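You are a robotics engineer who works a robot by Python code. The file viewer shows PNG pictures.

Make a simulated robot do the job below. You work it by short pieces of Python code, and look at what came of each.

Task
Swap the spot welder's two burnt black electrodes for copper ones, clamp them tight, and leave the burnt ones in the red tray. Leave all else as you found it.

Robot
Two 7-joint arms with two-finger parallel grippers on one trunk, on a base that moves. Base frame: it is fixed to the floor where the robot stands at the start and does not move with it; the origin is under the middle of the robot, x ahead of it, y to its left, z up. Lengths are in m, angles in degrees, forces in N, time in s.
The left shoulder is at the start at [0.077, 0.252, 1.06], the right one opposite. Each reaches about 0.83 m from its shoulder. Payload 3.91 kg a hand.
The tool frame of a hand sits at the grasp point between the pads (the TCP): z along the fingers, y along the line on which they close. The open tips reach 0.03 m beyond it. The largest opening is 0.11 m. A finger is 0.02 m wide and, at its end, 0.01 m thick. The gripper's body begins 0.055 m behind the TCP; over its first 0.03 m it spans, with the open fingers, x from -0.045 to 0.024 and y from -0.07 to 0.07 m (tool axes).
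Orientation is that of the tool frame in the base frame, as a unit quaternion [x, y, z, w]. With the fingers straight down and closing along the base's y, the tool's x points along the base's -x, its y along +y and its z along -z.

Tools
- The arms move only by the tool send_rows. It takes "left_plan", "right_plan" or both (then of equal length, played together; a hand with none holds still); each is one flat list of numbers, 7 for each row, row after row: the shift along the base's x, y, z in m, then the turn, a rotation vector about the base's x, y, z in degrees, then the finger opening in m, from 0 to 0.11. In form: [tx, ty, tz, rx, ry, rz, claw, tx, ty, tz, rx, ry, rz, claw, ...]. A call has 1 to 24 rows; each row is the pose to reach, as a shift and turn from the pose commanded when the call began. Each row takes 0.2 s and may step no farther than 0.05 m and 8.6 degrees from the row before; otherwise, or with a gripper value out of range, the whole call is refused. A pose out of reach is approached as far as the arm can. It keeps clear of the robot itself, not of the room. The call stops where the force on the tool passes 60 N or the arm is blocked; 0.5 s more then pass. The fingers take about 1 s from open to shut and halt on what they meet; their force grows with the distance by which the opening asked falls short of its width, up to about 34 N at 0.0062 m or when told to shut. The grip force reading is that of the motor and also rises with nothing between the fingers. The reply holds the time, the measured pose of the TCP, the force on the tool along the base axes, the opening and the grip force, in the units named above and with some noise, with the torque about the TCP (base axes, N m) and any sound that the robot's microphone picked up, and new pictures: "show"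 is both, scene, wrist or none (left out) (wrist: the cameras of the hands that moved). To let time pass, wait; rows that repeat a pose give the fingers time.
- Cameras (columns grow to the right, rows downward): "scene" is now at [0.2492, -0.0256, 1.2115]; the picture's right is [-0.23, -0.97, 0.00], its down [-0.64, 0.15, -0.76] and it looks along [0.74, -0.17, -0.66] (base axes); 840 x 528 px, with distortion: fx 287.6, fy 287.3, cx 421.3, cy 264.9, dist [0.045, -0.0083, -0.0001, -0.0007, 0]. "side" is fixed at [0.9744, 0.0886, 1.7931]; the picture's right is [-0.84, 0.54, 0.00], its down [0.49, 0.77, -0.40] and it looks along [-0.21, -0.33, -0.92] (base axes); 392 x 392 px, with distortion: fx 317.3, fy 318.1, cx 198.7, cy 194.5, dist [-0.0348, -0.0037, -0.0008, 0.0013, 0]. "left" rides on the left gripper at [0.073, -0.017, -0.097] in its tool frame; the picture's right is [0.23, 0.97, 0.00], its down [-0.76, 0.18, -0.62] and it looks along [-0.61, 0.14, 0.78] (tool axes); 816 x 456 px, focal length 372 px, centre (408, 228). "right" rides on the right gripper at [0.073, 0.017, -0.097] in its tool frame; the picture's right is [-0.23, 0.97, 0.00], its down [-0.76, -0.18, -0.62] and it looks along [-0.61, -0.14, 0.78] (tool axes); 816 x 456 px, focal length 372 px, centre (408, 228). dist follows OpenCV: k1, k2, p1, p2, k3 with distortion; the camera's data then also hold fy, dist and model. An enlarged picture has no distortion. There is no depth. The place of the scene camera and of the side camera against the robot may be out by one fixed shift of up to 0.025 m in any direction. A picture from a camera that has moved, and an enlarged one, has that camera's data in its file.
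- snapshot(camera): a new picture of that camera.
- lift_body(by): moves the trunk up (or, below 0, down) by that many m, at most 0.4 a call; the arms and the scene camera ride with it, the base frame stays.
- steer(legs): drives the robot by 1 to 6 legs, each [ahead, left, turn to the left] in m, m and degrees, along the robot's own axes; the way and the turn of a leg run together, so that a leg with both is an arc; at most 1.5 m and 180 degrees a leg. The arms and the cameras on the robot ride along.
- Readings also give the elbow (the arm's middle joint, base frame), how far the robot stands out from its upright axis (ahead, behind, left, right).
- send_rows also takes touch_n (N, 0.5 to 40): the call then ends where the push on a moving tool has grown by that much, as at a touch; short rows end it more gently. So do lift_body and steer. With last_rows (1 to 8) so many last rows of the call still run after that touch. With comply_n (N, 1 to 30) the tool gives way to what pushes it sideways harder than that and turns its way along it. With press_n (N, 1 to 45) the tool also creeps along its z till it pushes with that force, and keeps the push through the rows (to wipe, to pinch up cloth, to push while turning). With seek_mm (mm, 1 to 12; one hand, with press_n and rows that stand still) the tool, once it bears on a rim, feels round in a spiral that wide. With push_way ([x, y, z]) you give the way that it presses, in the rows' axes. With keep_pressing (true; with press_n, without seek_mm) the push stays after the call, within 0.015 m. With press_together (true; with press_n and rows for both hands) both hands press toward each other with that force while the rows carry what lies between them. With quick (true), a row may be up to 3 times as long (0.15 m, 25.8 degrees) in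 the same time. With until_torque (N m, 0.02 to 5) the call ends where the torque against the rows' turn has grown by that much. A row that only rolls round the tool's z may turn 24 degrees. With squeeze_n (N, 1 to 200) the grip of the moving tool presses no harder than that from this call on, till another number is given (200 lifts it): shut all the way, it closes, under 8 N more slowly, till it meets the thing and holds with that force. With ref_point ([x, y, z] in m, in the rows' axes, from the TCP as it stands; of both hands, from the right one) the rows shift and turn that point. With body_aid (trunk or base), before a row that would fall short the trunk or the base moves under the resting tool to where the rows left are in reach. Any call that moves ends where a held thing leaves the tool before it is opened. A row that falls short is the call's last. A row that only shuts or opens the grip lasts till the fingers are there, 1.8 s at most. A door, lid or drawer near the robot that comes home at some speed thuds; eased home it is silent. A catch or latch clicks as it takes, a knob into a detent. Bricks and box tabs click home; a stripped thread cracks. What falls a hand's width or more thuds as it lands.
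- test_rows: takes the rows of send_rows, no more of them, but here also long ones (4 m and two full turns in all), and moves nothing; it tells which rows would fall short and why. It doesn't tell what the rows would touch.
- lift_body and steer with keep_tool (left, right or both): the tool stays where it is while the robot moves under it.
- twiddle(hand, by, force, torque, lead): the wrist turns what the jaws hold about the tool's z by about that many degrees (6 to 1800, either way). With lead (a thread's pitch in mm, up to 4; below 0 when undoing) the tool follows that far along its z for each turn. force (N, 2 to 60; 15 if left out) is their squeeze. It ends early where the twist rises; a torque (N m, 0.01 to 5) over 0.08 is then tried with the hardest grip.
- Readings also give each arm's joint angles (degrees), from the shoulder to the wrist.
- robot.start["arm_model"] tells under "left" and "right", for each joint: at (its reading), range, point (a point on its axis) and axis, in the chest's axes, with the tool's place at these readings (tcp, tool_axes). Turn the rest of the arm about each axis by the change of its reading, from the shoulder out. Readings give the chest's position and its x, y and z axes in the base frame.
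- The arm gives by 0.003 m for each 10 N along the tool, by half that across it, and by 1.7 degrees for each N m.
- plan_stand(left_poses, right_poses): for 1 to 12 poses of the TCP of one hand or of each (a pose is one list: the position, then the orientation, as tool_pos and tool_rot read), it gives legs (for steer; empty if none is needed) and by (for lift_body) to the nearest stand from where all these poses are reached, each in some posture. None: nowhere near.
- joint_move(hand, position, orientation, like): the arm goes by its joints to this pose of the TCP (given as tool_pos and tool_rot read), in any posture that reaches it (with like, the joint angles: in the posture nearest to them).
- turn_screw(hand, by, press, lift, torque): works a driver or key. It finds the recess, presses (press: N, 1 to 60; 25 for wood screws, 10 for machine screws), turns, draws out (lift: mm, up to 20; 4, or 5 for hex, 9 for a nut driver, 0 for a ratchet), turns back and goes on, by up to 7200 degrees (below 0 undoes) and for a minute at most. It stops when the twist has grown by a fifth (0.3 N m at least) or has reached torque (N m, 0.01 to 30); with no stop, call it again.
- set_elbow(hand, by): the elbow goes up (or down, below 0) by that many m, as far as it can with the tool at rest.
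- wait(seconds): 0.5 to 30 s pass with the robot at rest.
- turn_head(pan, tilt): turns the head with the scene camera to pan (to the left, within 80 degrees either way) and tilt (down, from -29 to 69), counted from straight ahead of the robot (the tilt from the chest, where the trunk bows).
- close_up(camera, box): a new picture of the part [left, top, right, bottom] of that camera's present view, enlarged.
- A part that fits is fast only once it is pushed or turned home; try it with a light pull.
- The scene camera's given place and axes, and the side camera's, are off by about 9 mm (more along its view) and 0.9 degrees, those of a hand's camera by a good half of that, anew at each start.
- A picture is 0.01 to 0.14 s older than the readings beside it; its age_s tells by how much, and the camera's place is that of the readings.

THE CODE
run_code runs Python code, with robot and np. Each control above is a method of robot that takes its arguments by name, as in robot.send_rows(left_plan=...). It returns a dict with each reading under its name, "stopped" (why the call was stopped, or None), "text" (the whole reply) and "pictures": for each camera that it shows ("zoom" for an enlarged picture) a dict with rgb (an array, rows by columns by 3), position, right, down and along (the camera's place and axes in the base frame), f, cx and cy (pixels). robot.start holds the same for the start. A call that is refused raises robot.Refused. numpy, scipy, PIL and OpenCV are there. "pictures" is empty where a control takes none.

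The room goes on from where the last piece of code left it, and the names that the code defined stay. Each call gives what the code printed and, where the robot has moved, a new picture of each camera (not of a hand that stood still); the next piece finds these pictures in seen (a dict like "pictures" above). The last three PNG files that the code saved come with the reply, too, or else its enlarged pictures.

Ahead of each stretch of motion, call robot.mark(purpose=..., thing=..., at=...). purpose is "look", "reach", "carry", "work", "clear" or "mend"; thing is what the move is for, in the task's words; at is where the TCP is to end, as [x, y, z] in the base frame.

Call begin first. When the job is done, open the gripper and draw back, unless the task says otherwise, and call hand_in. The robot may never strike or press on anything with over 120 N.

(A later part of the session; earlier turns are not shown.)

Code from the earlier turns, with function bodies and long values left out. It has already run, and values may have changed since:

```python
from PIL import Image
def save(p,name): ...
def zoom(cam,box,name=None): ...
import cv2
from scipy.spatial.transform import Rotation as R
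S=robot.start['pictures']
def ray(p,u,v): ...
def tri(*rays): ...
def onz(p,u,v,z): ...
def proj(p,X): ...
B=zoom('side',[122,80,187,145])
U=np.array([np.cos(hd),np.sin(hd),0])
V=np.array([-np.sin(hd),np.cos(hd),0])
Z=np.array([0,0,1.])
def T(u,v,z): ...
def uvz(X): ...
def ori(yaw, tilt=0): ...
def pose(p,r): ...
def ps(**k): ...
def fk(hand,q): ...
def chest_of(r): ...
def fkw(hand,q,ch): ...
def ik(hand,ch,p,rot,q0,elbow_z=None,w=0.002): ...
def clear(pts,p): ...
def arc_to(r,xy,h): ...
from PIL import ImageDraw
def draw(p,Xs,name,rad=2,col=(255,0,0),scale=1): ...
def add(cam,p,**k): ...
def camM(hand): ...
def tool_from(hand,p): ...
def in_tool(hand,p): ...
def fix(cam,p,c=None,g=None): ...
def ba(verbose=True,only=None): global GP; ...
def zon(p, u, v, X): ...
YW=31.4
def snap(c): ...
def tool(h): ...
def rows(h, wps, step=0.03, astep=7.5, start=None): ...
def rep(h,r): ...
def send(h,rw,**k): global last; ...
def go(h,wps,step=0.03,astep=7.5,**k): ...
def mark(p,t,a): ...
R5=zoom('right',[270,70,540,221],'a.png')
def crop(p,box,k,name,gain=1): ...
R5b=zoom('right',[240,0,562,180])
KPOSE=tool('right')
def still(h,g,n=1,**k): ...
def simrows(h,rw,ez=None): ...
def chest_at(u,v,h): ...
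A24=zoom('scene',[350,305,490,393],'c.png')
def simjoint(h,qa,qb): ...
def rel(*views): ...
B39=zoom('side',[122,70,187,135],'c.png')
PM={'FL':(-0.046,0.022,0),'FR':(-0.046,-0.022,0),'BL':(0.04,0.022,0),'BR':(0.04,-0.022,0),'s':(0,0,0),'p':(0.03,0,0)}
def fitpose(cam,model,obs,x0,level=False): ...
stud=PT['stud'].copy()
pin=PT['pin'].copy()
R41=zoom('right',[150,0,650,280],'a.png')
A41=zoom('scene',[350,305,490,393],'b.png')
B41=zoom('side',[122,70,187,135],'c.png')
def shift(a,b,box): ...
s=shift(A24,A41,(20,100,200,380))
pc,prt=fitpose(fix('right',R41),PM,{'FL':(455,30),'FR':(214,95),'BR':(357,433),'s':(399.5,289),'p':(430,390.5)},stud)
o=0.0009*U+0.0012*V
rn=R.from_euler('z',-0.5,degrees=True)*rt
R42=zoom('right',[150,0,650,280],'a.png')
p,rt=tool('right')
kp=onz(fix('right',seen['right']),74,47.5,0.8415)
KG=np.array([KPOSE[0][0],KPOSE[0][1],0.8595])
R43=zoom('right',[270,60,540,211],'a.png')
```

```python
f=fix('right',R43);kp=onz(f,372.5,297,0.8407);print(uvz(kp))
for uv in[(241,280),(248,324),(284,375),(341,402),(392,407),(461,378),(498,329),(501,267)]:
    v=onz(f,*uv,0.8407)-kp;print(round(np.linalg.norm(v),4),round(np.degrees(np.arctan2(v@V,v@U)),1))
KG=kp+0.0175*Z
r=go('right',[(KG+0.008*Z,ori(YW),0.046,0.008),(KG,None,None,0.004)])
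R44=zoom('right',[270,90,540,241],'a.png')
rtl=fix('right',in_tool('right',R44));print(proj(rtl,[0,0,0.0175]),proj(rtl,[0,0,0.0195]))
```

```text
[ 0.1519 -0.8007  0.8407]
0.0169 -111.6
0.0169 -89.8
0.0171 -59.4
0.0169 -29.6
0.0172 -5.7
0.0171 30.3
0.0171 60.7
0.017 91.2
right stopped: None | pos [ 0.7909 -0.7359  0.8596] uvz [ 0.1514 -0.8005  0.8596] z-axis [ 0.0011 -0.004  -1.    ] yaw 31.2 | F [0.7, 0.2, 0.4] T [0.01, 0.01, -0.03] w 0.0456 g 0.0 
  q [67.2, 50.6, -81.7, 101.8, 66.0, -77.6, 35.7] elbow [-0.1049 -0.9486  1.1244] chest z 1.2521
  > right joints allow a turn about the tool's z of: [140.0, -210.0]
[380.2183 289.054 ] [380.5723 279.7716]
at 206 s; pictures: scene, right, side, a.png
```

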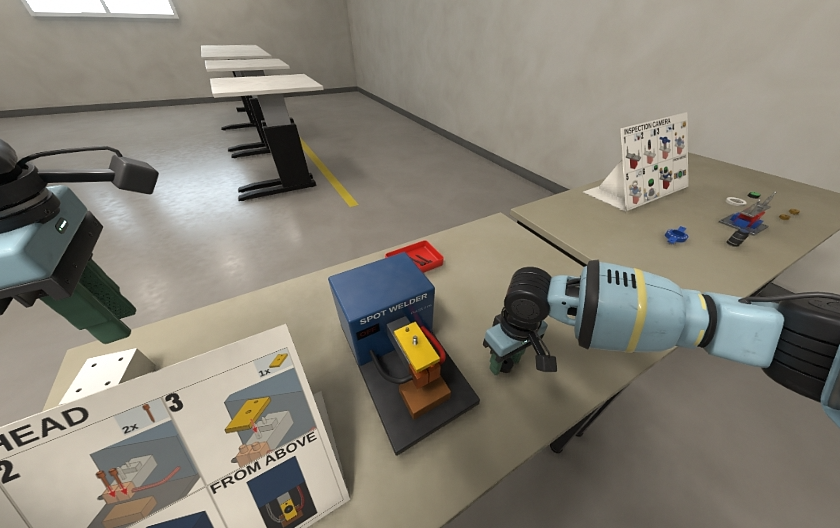

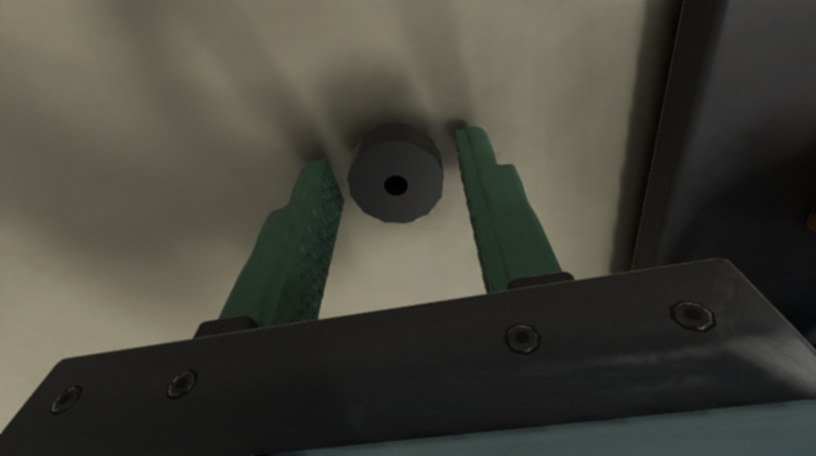

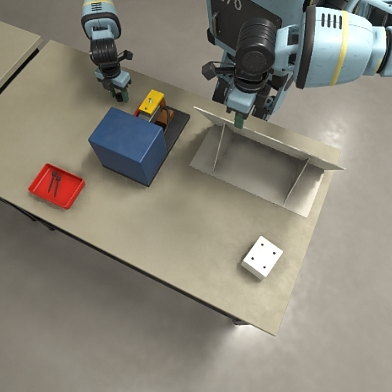

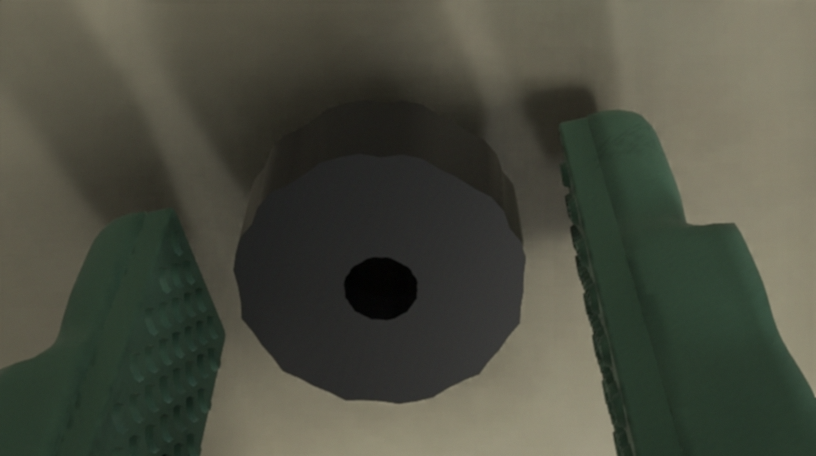

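```python
r=still('right',0.0,3,squeeze_n=25)
KS=np.array([stud[0],stud[1],1.0135])
mark('carry','clamp knob',KS)
p,rt=tool('right')
if 0.03<r['right_gripper_width']<0.036 and r['right_grip_force']>12:
    r=go('right',[(p+0.03*Z,None,0.0,0.015),(T(0.16,-0.785,0.99),None,None),(T(0.195,-0.69,1.055),None,None),(KS+0.04*Z,None,None,0.025),(KS+0.018*Z,None,None,0.008)],step=0.04)
R45=zoom('right',[150,0,650,280],'a.png');A45=zoom('scene',[350,305,490,393],'b.png');B45=zoom('side',[122,70,187,135],'c.png')
```

```text
right stopped: None | pos [ 0.7897 -0.7356  0.859 ] uvz [ 0.1506 -0.7996  0.859 ] z-axis [ 0.0009 -0.0045 -1.    ] yaw 31.7 | F [0.0, 0.9, 0.5] T [-0.02, -0.04, 0.03] w 0.0332 g 21.5 
  q [67.1, 50.6, -81.8, 101.8, 65.9, -77.6, 35.3] elbow [-0.1035 -0.9509  1.1284] chest z 1.2521
  > left_mean force: [0.11, -0.02, 0.13]
  > right_mean force: [-0.1, -0.2, 0.13]
  > right joints allow a turn about the tool's z of: [140.0, -210.0]
right stopped: None | pos [ 0.7437 -0.5486  1.0312] uvz [ 0.209  -0.6162  1.0312] z-axis [ 0.0002  0.0044 -1.    ] yaw 31.6 | F [0.1, -0.6, 0.0] T [0.0, 0.02, 0.0] w 0.0332 g 20.1 
  q [85.1, 25.6, -76.7, 104.6, 78.5, -99.5, 59.4] elbow [ 0.0303 -0.8646  1.1765] chest z 1.2527
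  > right joints allow a turn about the tool's z of: [110.0, -230.0]
at 211 s; pictures: scene, right, side, a.png, b.png, c.png
```

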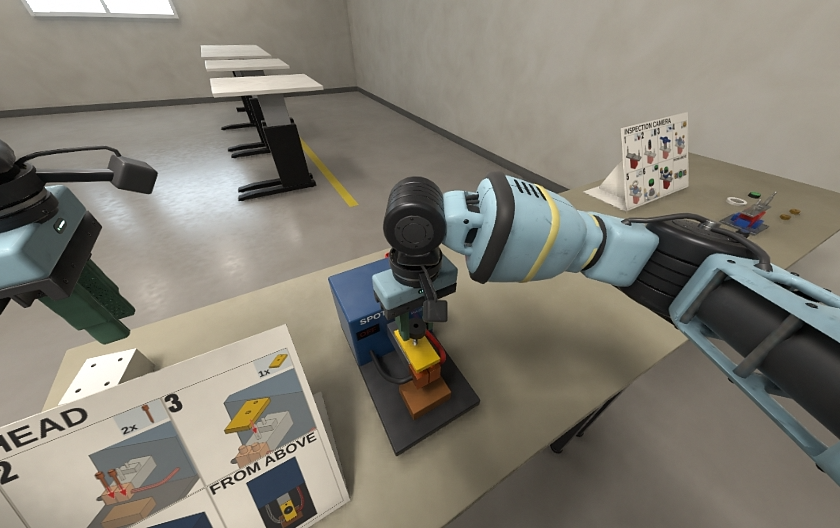

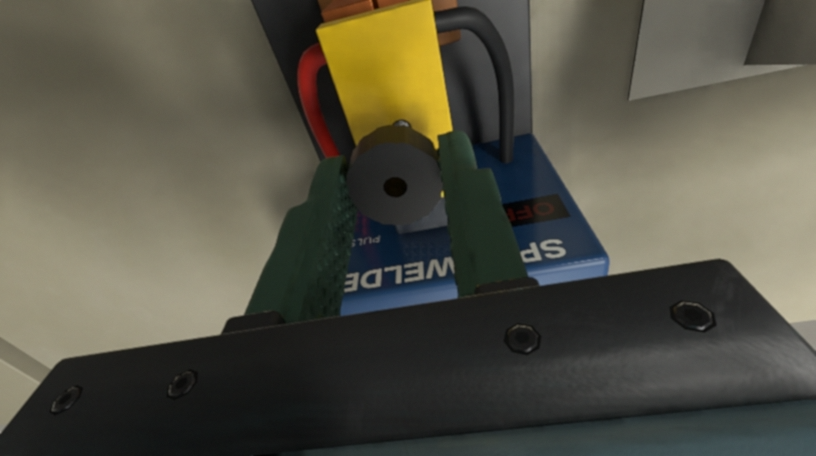

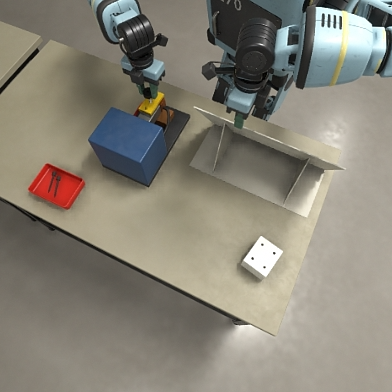

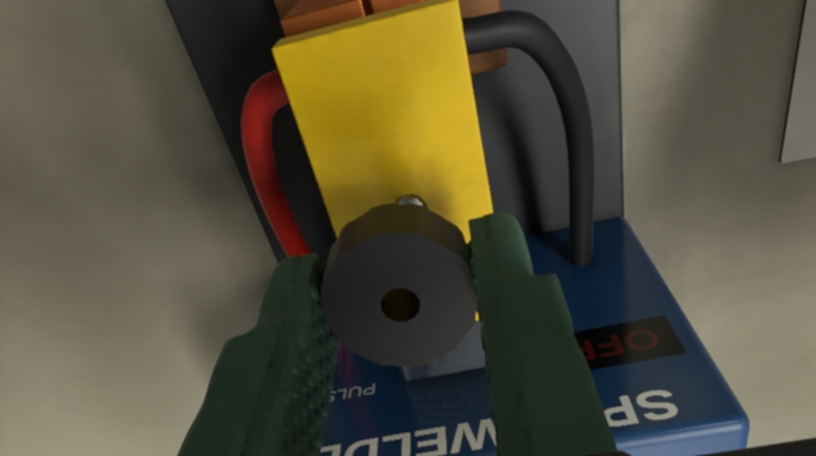

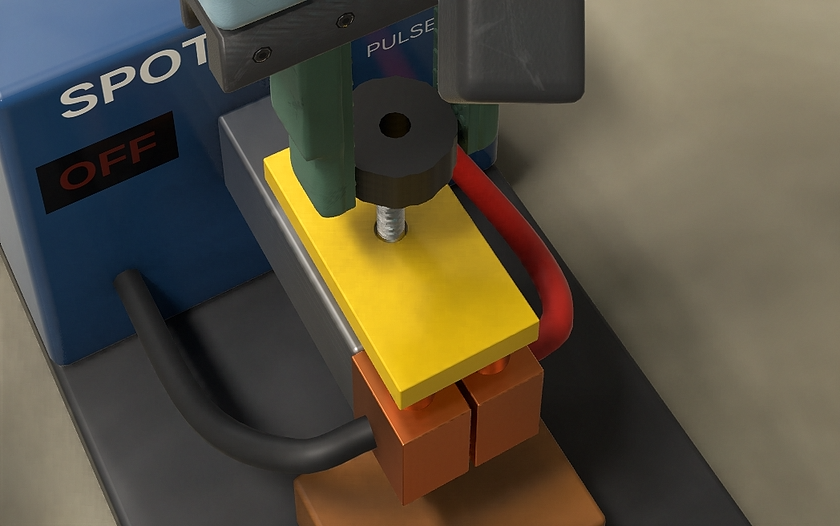

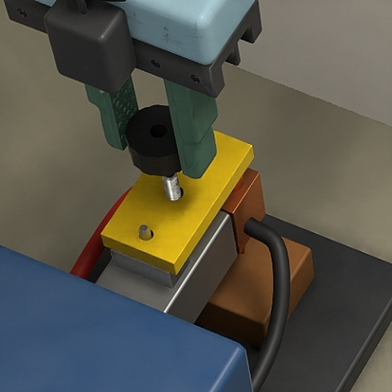

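```python
s=shift(A24,A45,(20,100,200,380));print(s)
d1=rel(('scene',A45,(395,125),np.array((389,191))+s),('side',B45,(158,131),(169.3,173.9)))
f=fix('right',R45);p,rt=tool('right')
kt=onz(f,400,304.5,p[2]-0.0175);print('knob top',uvz(kt),'FR',uvz(onz(f,272,46,0.9683)),'holder',uvz(onz(f,281,20,0.9445)))
f=fix('right',R42);print('before: FR',uvz(onz(f,214,95,0.9683)),'stud',uvz(onz(f,396.5,334,0.9853)),'holder',uvz(onz(f,233,53,0.9445)))
crop(B45,(120,95,220,205),7,'b.png',2.5)
```

```text
[-0.3724  2.0171]
to target uvz [ 0.0008  0.0018 -0.0307] [0. 0.] [0. 0.]
knob top [ 0.2095 -0.6165  1.0137] FR [ 0.1631 -0.6358  0.9683] holder [ 0.1612 -0.6372  0.9445]
before: FR [ 0.1635 -0.637   0.9683] stud [ 0.2089 -0.6156  0.9853] holder [ 0.1612 -0.6383  0.9445]
at 211 s; pictures: b.png
```

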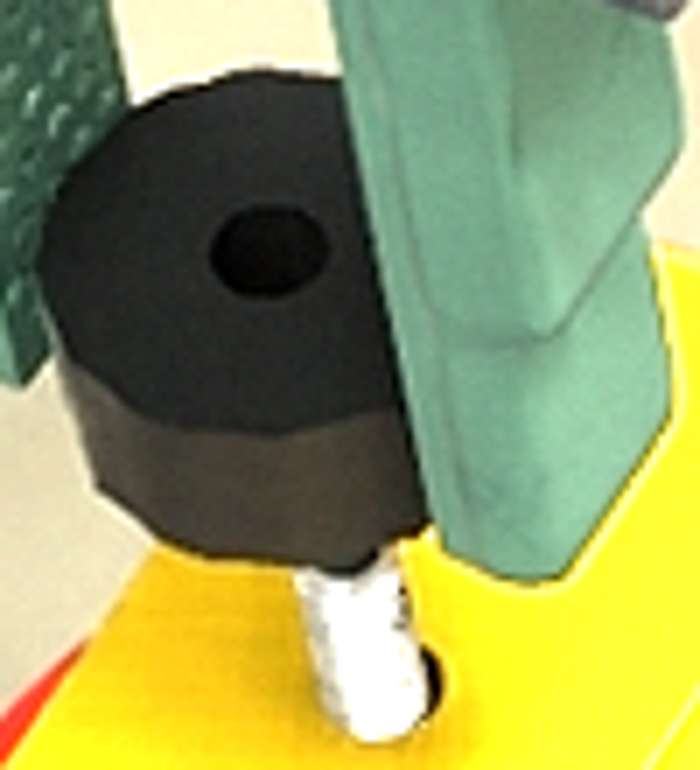

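```python
p,rt=tool('right');o=0.0002*U+0.0017*V
r=go('right',[(p+o-0.003*Z,None,0.0,0.005),(p+o-0.026*Z,None,None,0.0015)],touch_n=4)
R46=zoom('right',[150,0,650,280],'a.png');A46=zoom('scene',[350,305,490,393],'b.png');B46=zoom('side',[122,70,187,135],'c.png')
```

```text
right stopped: stopped in row 15 (right hand): the force on the tool changed by as much as was asked; the commanded pose now lies on the row's line, as far along as the tool got | pos [ 0.7438 -0.5478  1.0122] uvz [ 0.2096 -0.6156  1.0122] z-axis [-0.0003  0.0016 -1.    ] yaw 31.6 | F [0.6, 0.2, -0.2] T [-0.08, -0.01, -0.01] w 0.0332 g 20.1 
  q [83.4, 25.4, -77.8, 104.0, 76.5, -98.1, 59.0] elbow [ 0.0282 -0.8597  1.1655] chest z 1.2527
  > right joints allow a turn about the tool's z of: [120.0, -230.0]
  > stopped in row 15 (right hand): the force on the tool changed by as much as was asked; the commanded pose now lies on the row's line, as far along as the tool got
at 215 s; pictures: scene, right, side, a.png, b.png, c.png
```

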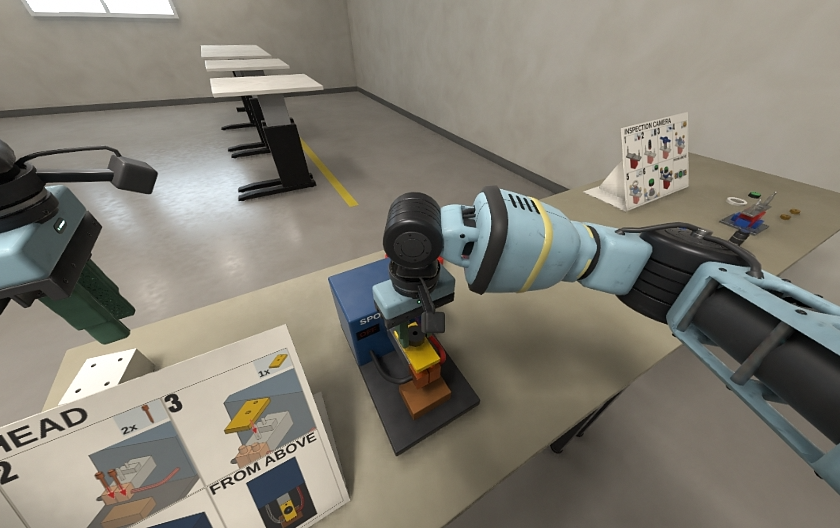

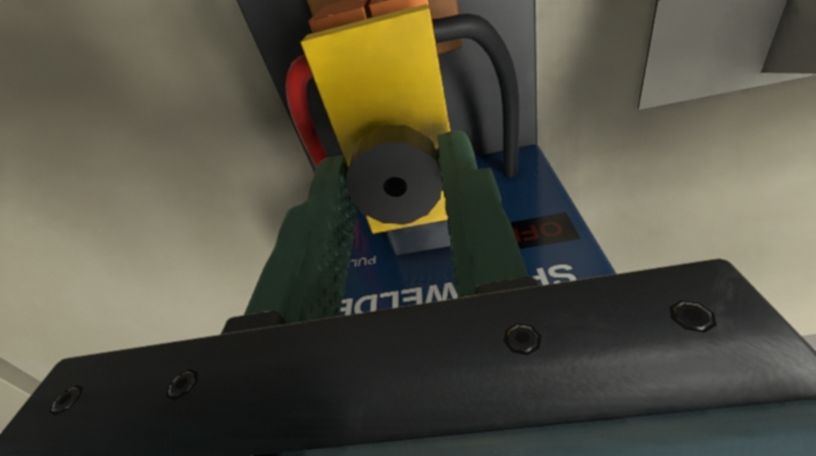

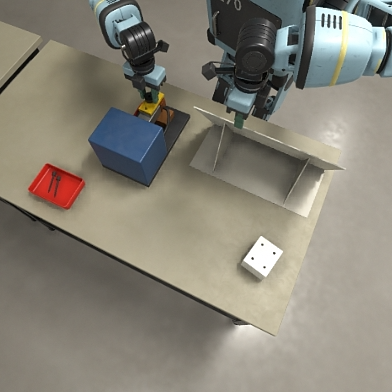

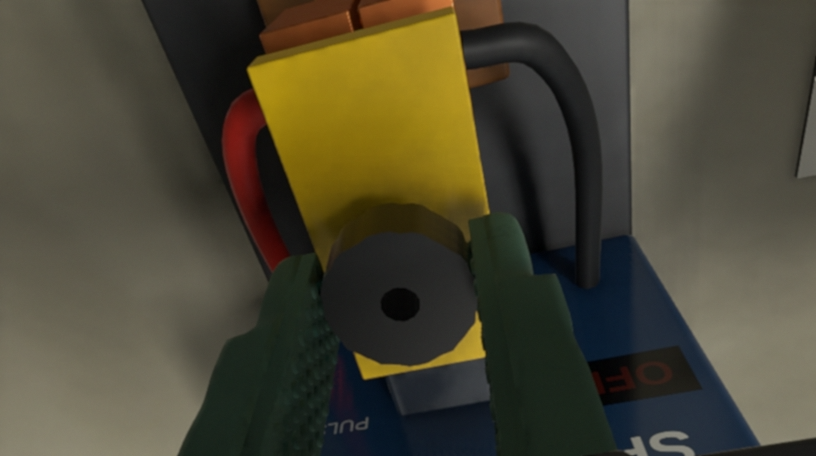

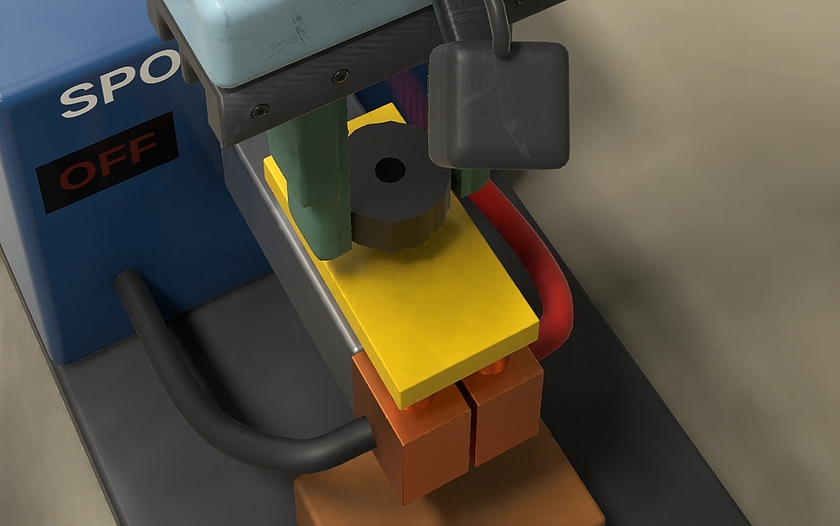

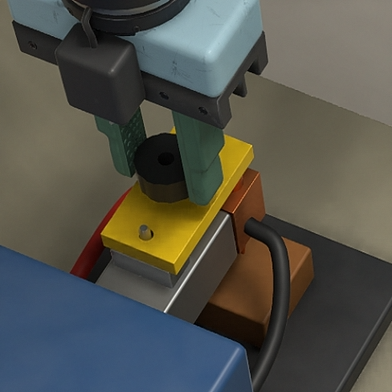

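```python
mark('work','clamp knob',[stud[0],stud[1],1.009])
r=robot.twiddle(hand='right',by=820,force=20,torque=0.25,lead=1.25);last=r;rep('right',r)
R47=zoom('right',[150,0,650,280],'a.png');A47=zoom('scene',[350,305,490,393],'b.png');B47=zoom('side',[122,70,187,135],'c.png')
```

```text
right stopped: None | pos [ 0.7427 -0.5474  1.009 ] uvz [ 0.2088 -0.6146  1.009 ] z-axis [ 0.0046 -0.0057 -1.    ] yaw -68.7 | F [-0.5, 0.3, 0.1] T [-0.02, -0.01, -0.02] w 0.0511 g 0.1 
  q [66.3, 18.6, -57.1, 103.9, 60.7, -115.2, 152.6] elbow [ 0.0187 -0.8215  1.0824] chest z 1.2526
  > left_mean force: [0.47, -0.01, 0.17]
  > right_mean force: [-0.23, 0.1, -0.39]
  > fingers rolled: 820.0
  > strokes: 6
at 246 s; pictures: scene, right, side, a.png, b.png, c.png
```

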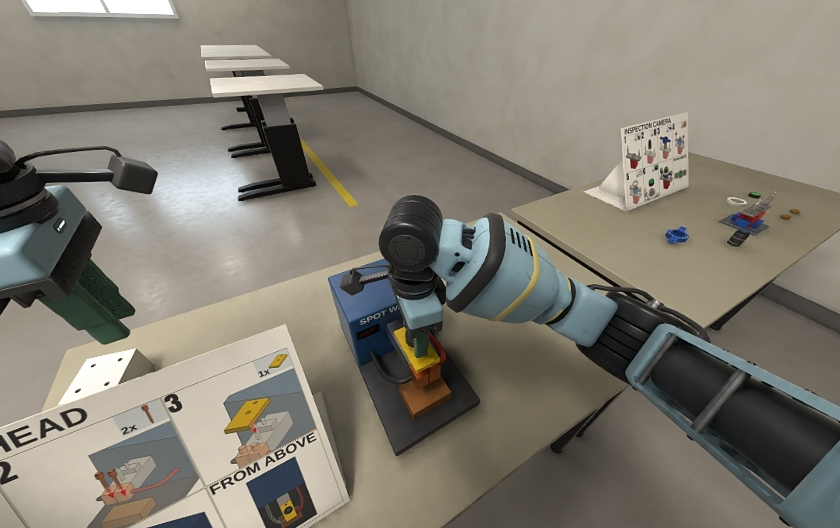

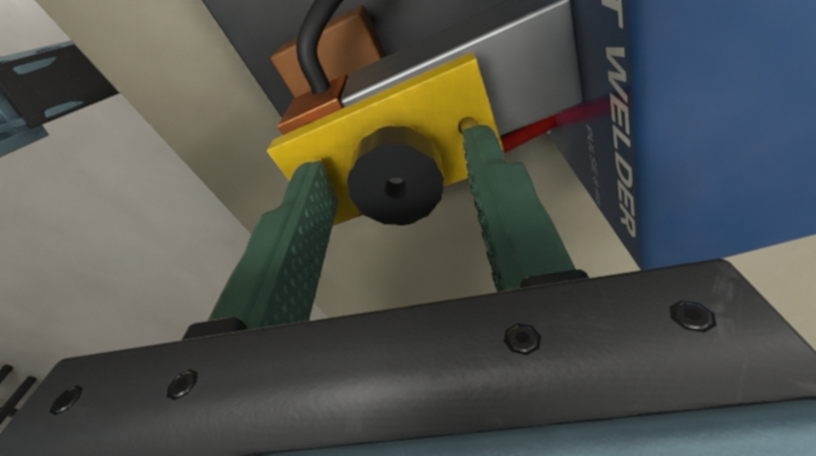

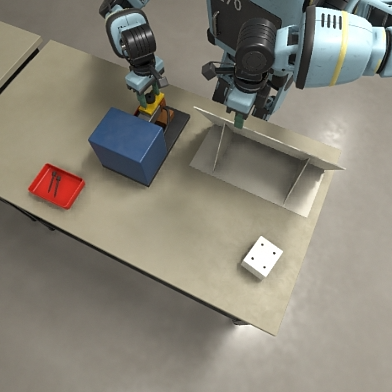

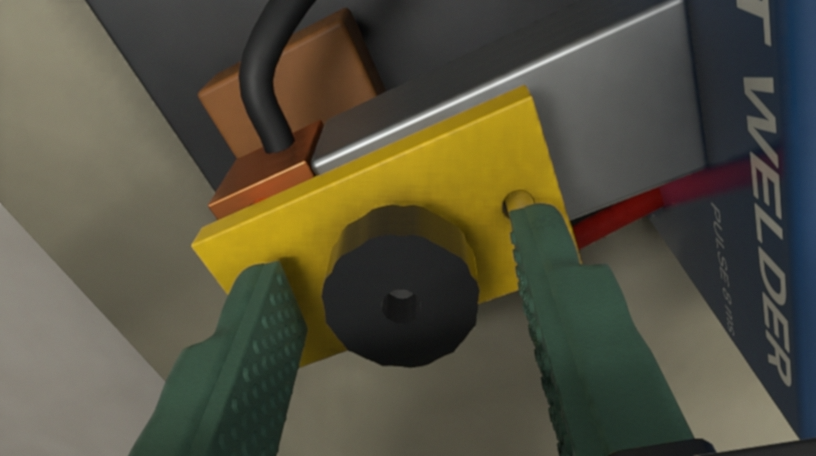

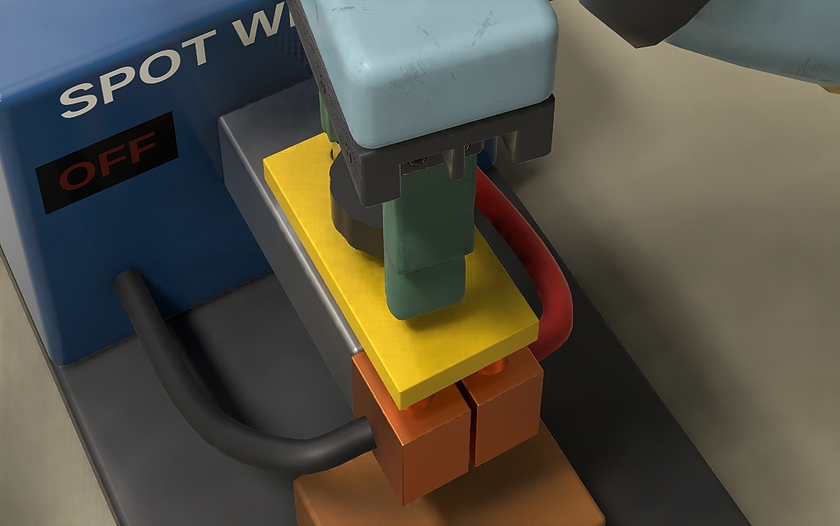

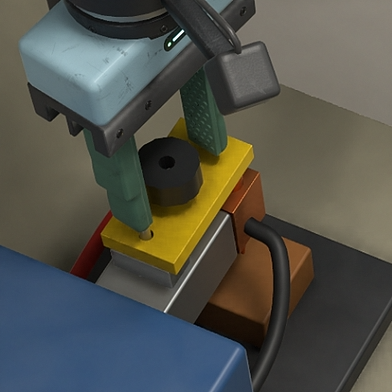

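```python
r=robot.set_elbow(hand='right',by=0.11);last=r;rep('right',r)
p,rt=tool('right');d=np.array([stud[0],stud[1],1.0105])-p;print(d)
rw=[list(d)+[0,0,a,0.051] for a in(8,30,52,74,96,118,140,162,180)]
try: r=send('right',rw)
except robot.Refused as e:
    print(e);r=send('right',[list(d)+[0,0,a,0.051] for a in np.linspace(8,180,22)])
r=robot.twiddle(hand='right',by=1260,force=25,torque=0.4,lead=1.25);last=r;rep('right',r)
R48=zoom('right',[150,0,650,280],'a.png');A48=zoom('scene',[350,305,490,393],'b.png');B48=zoom('side',[122,80,187,145],'c.png')
```

```text
right stopped: None | pos [ 0.7429 -0.5474  1.0092] uvz [ 0.209  -0.6148  1.0092] z-axis [ 0.0051 -0.0058 -1.    ] yaw -68.7 | F [0.1, 0.1, 0.1] T [0.02, 0.0, 0.0] w 0.0511 g 0.1 
  q [88.0, 25.8, -83.9, 103.9, 79.3, -93.7, 160.6] elbow [ 0.0312 -0.8675  1.1857] chest z 1.2526
[ 0.0007 -0.0003  0.0013]
right stopped: None | pos [ 0.7436 -0.5478  1.0111] uvz [ 0.2094 -0.6154  1.0111] z-axis [-0.0096  0.005  -0.9999] yaw 111.4 | F [-0.5, 0.5, -0.6] T [0.01, 0.0, 0.01] w 0.0511 g 0.0 
  q [94.1, 26.3, -91.3, 103.5, 84.5, -87.1, -19.5] elbow [ 0.0329 -0.8701  1.2184] chest z 1.253
  > right joints allow a turn about the tool's z of: [190.0, -150.0]
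right stopped: the twist at the wrist rose to the torque asked for | pos [ 0.7453 -0.5466  1.0091] uvz [ 0.2115 -0.6153  1.0091] z-axis [-0.0092  0.0105 -0.9999] yaw 45.3 | F [-0.5, -0.2, 0.7] T [0.03, 0.01, 0.0] w 0.0513 g 0.0 
  q [74.6, 23.2, -67.7, 103.5, 69.9, -105.4, 42.3] elbow [ 0.0202 -0.8478  1.1239] chest z 1.253
  > left_mean force: [0.1, -0.12, 0.28]
  > right_mean force: [-0.33, -0.13, 0.01]
  > fingers rolled: 664.0
  > strokes: 6
  > stopped: the twist at the wrist rose to the torque asked for
at 280 s; pictures: scene, right, side, a.png, b.png, c.png
```

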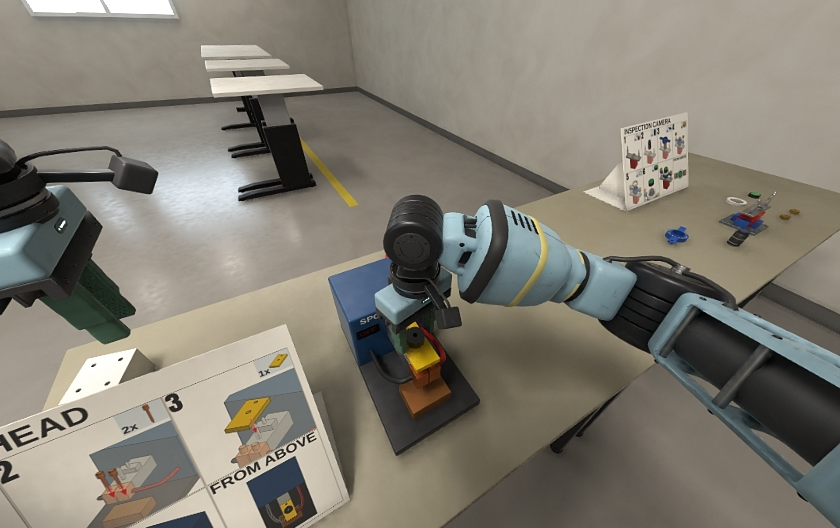

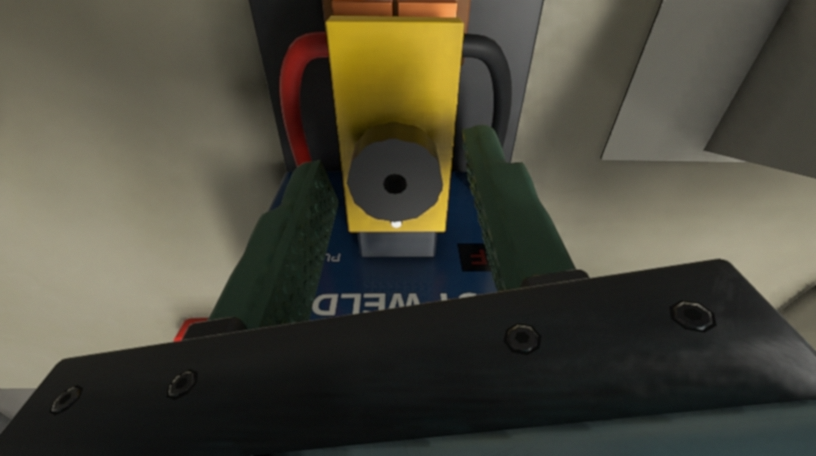

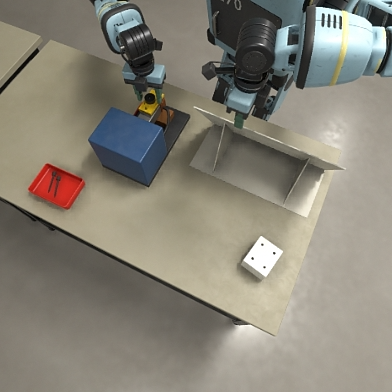

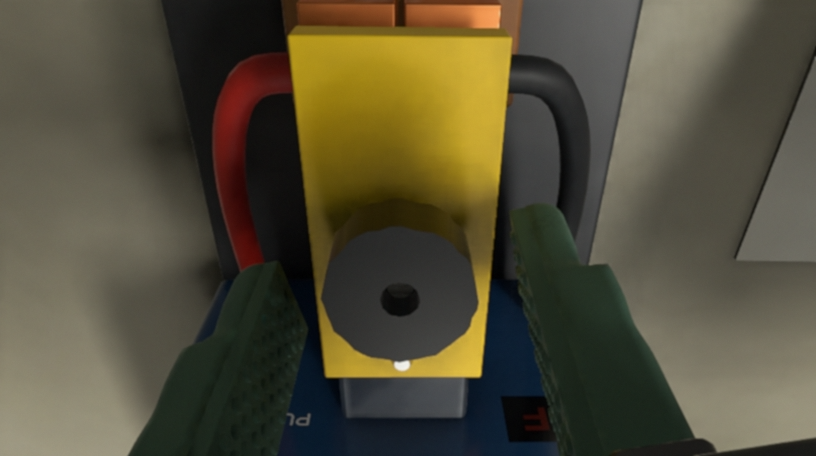

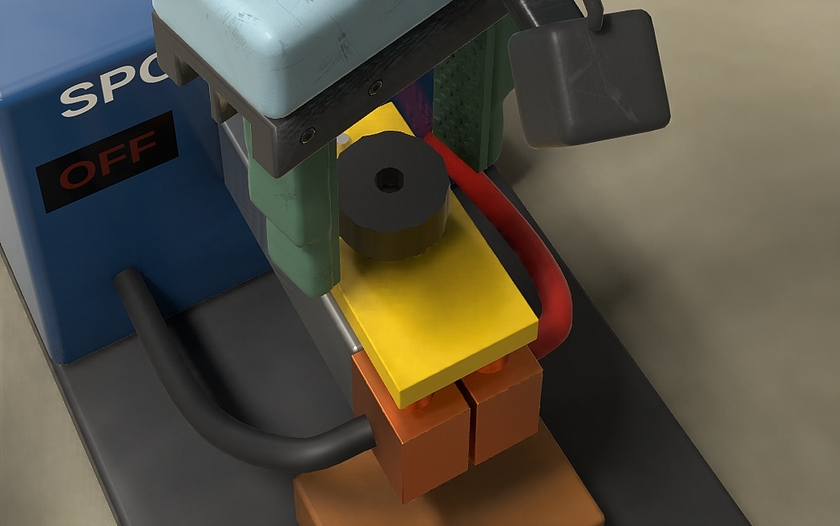

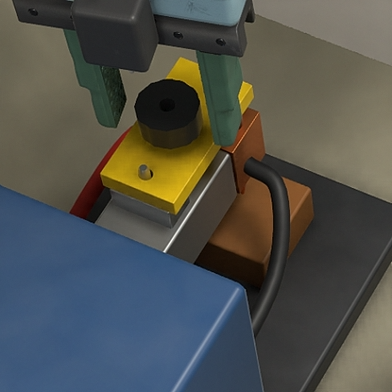

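```python
R49=zoom('right',[270,90,540,241])
def topview(p,c,half=0.022,n=600,gain=2.5):
    f=fix('right',p);src=np.float32([proj(f,c+a*half*U+b*half*V) for a,b in((1,1),(1,-1),(-1,-1),(-1,1))])
    H=cv2.getPerspectiveTransform(src,np.float32([[0,0],[n,0],[n,n],[0,n]]))
    return np.clip(cv2.warpPerspective(np.asarray(p['rgb']).astype(np.float32),H,(n,n))*gain,0,255).astype(np.uint8)
a=topview(R5,onz(fix('right',R5),373.5,349,0.9905));o,dd=ray(R48,400,299.5);uv=proj(R49,o+dd*0.14)
b=topview(R49,onz(fix('right',R49),*uv,0.9905))
im=Image.fromarray(np.hstack([a,b]));dr=ImageDraw.Draw(im)
for x0 in(300,900):
    for k in range(12):
        t=np.radians(30*k);dr.line([x0+245*np.cos(t),300+245*np.sin(t),x0+290*np.cos(t),300+290*np.sin(t)],fill=(255,0,0))
im.save('a.png')
Image.fromarray(np.clip(np.hstack([B['rgb'][50:220,90:270],B48['rgb'][50:220,90:270]]).astype(float)*1.8,0,255).astype(np.uint8)).resize((1440,680),Image.BICUBIC).save('b.png')
print(shift(B,B48,(140,85,195,130)))
```

```text
[ 0.51   -0.0182]
at 280 s; pictures: a.png, b.png
```

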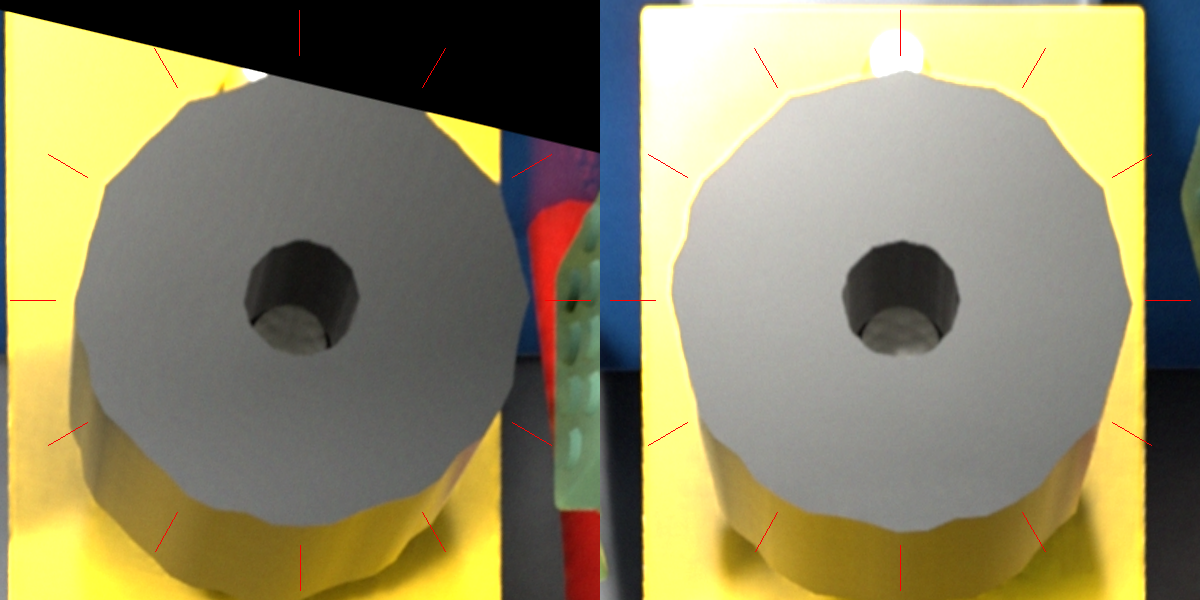

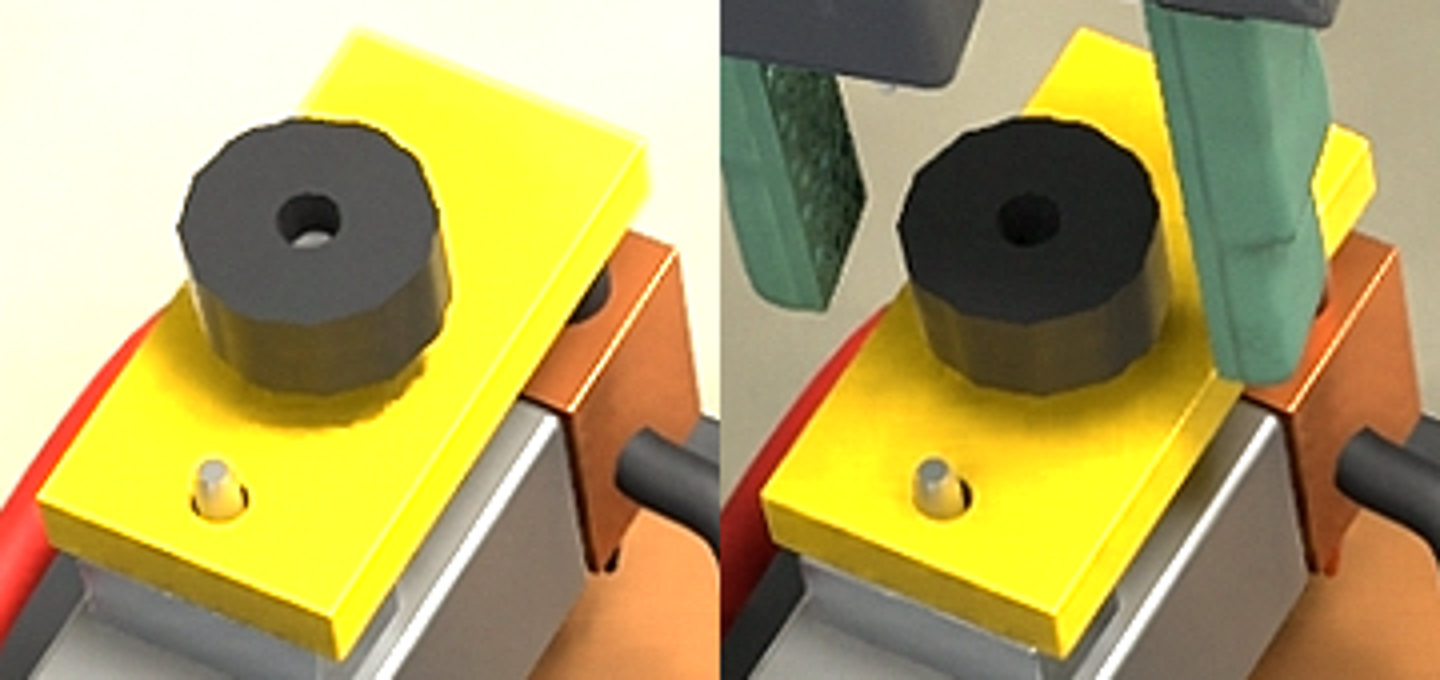

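```python
from scipy.ndimage import map_coordinates,gaussian_filter1d
ims=[]
for p,uv0 in((R5,(373.5,349)),(R49,tuple(uv))):
    g=np.asarray(p['rgb']).astype(float).mean(2);ys=np.arange(-45,45,0.1)
    pr=np.mean([map_coordinates(g,[uv0[1]+ys,np.full_like(ys,uv0[0]+dx)],order=1) for dx in range(-4,5)],0)
    gr=np.gradient(gaussian_filter1d(pr,8))
    top=ys[np.argmin(np.where(ys<-20,gr,0))];bot=ys[np.argmax(np.where(ys>20,gr,0))];st=ys[np.argmin(np.where(abs(ys)<15,gr,0))]
    f=fix('right',p);c=(onz(f,uv0[0],uv0[1]+top,0.9905)+onz(f,uv0[0],uv0[1]+bot,0.9905))/2
    dirh=c-f['position'];dirh[2]=0;dirh/=np.linalg.norm(dirh)
    print(top,st,bot,'stud depth mm',1000*(0.9905-zon(f,uv0[0],uv0[1]+st,c+0.003*dirh)[2]))
    x,y=int(uv0[0]),int(uv0[1]);ims.append(np.clip(np.asarray(p['rgb'])[y-45:y+45,x-45:x+45]*4.0,0,255).astype(np.uint8))
Image.fromarray(np.hstack(ims)).resize((1080,540),Image.BICUBIC).save('a.png')
```

```text
-29.39999999999978 -3.899999999999416 31.100000000001074 stud depth mm 5.860555032892734
-26.69999999999974 -3.5999999999994117 31.30000000000109 stud depth mm 6.223343602196674
at 280 s; pictures: a.png
```

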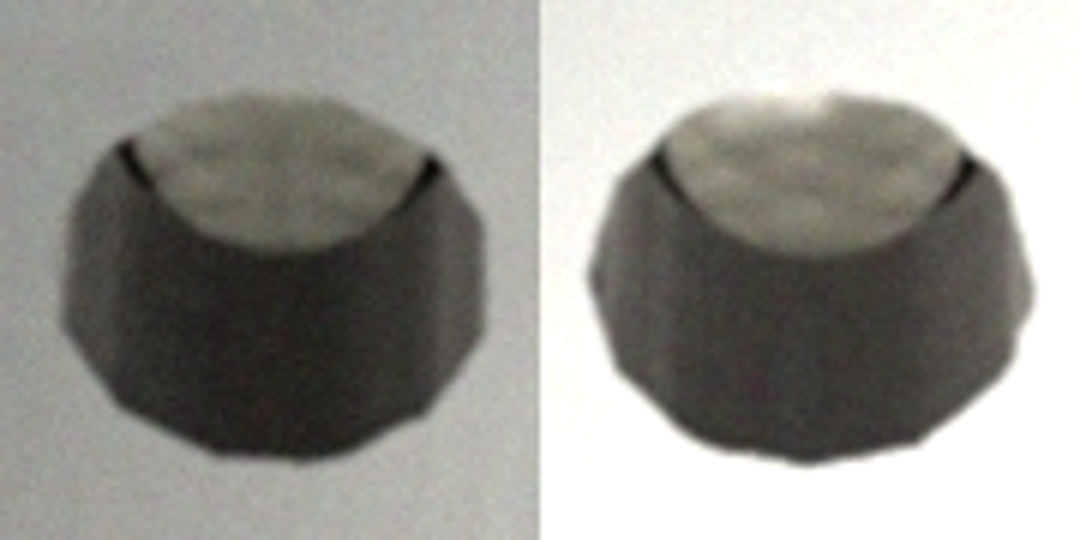

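```python
p,rt=tool('right');END=T(0.17,-0.82,1.09)
mark('clear','clamp knob',END)
r=go('right',[(p+0.04*Z,None,0.055,0.02),(T(0.195,-0.69,1.085),ori(42),0.07),(END,ori(36),0.08)],step=0.04)
A50=zoom('scene',[350,320,490,408],'a.png');F50=zoom('side',[15,150,95,230],'b.png')
Image.fromarray(np.hstack([S['side']['rgb'],snap('side')['rgb']]).astype(np.uint8)).resize((1568,784),Image.BICUBIC).save('c.png')
```

```text
right stopped: None | pos [ 0.8154 -0.7463  1.0903] uvz [ 0.1669 -0.8221  1.0903] z-axis [-0.002   0.0056 -1.    ] yaw 36.3 | F [-0.4, -0.5, 0.4] T [0.02, 0.04, 0.0] w 0.0801 g 0.1 
  q [89.9, 54.7, -71.5, 107.7, 87.6, -101.3, 30.1] elbow [-0.0977 -0.9656  1.2204] chest z 1.2527
  > right joints allow a turn about the tool's z of: [140.0, -200.0]
at 282 s; pictures: scene, right, side, a.png, b.png, c.png
```

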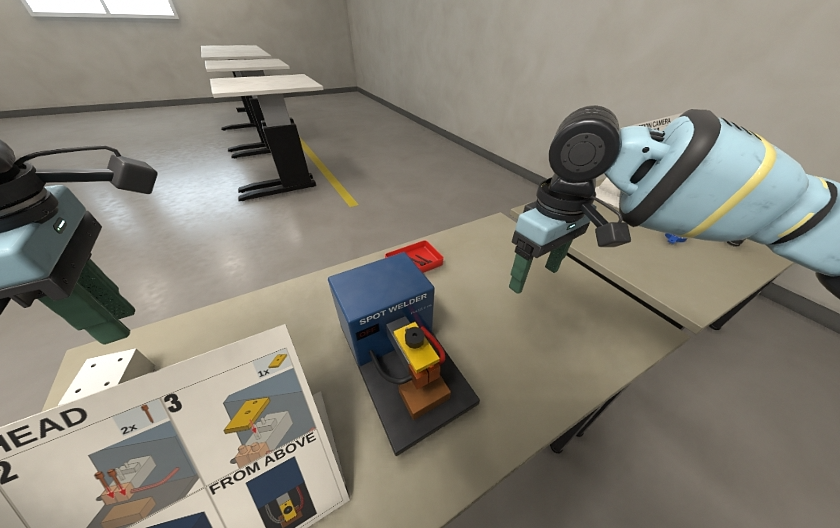

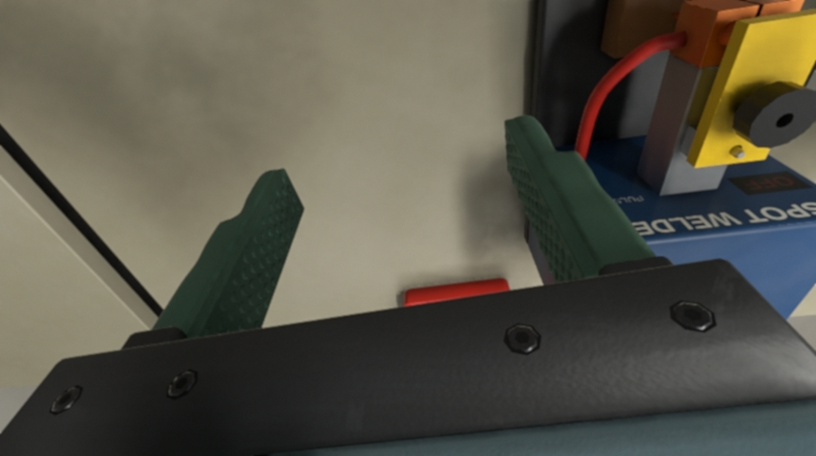

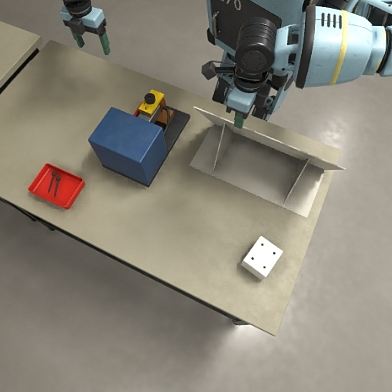

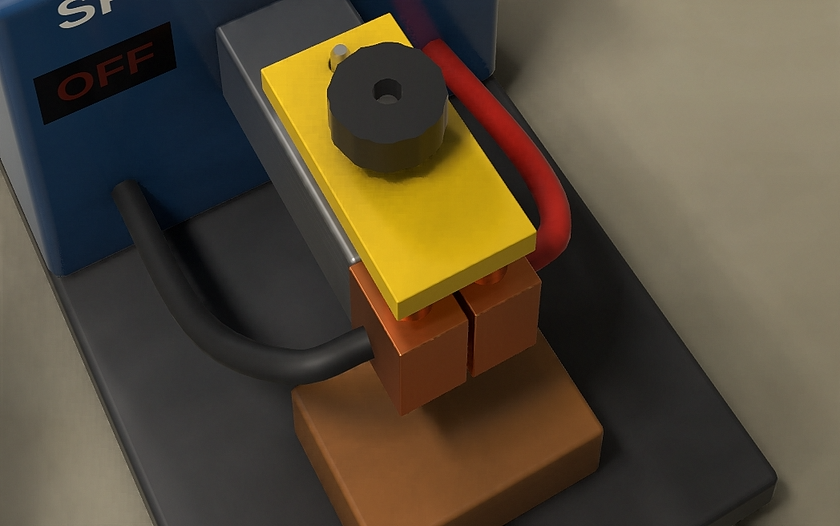

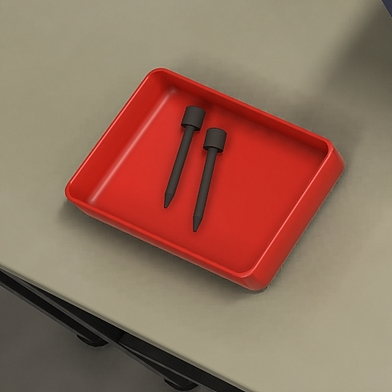

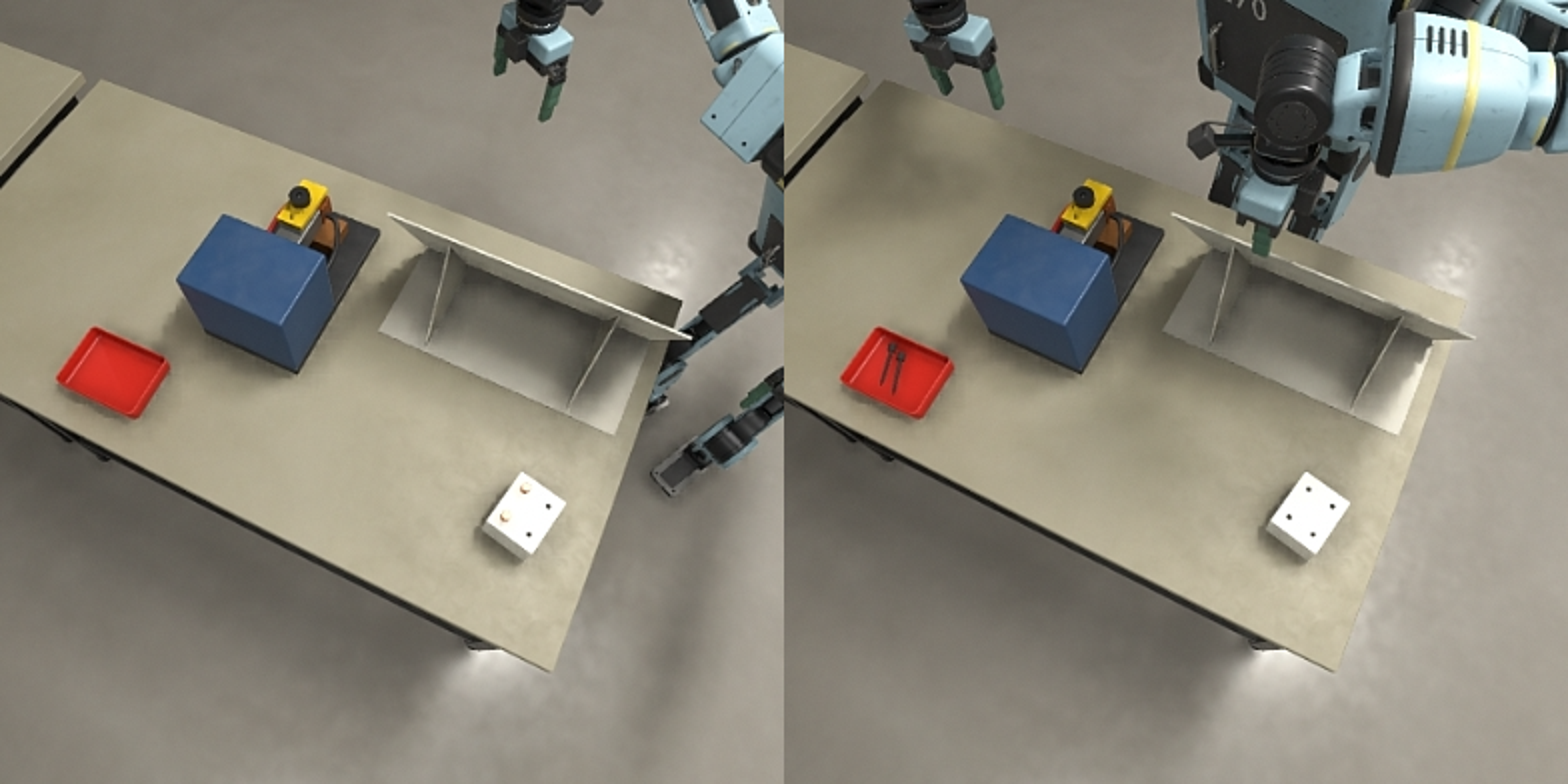

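Request:
hand_in()

```text
Handed in.
```

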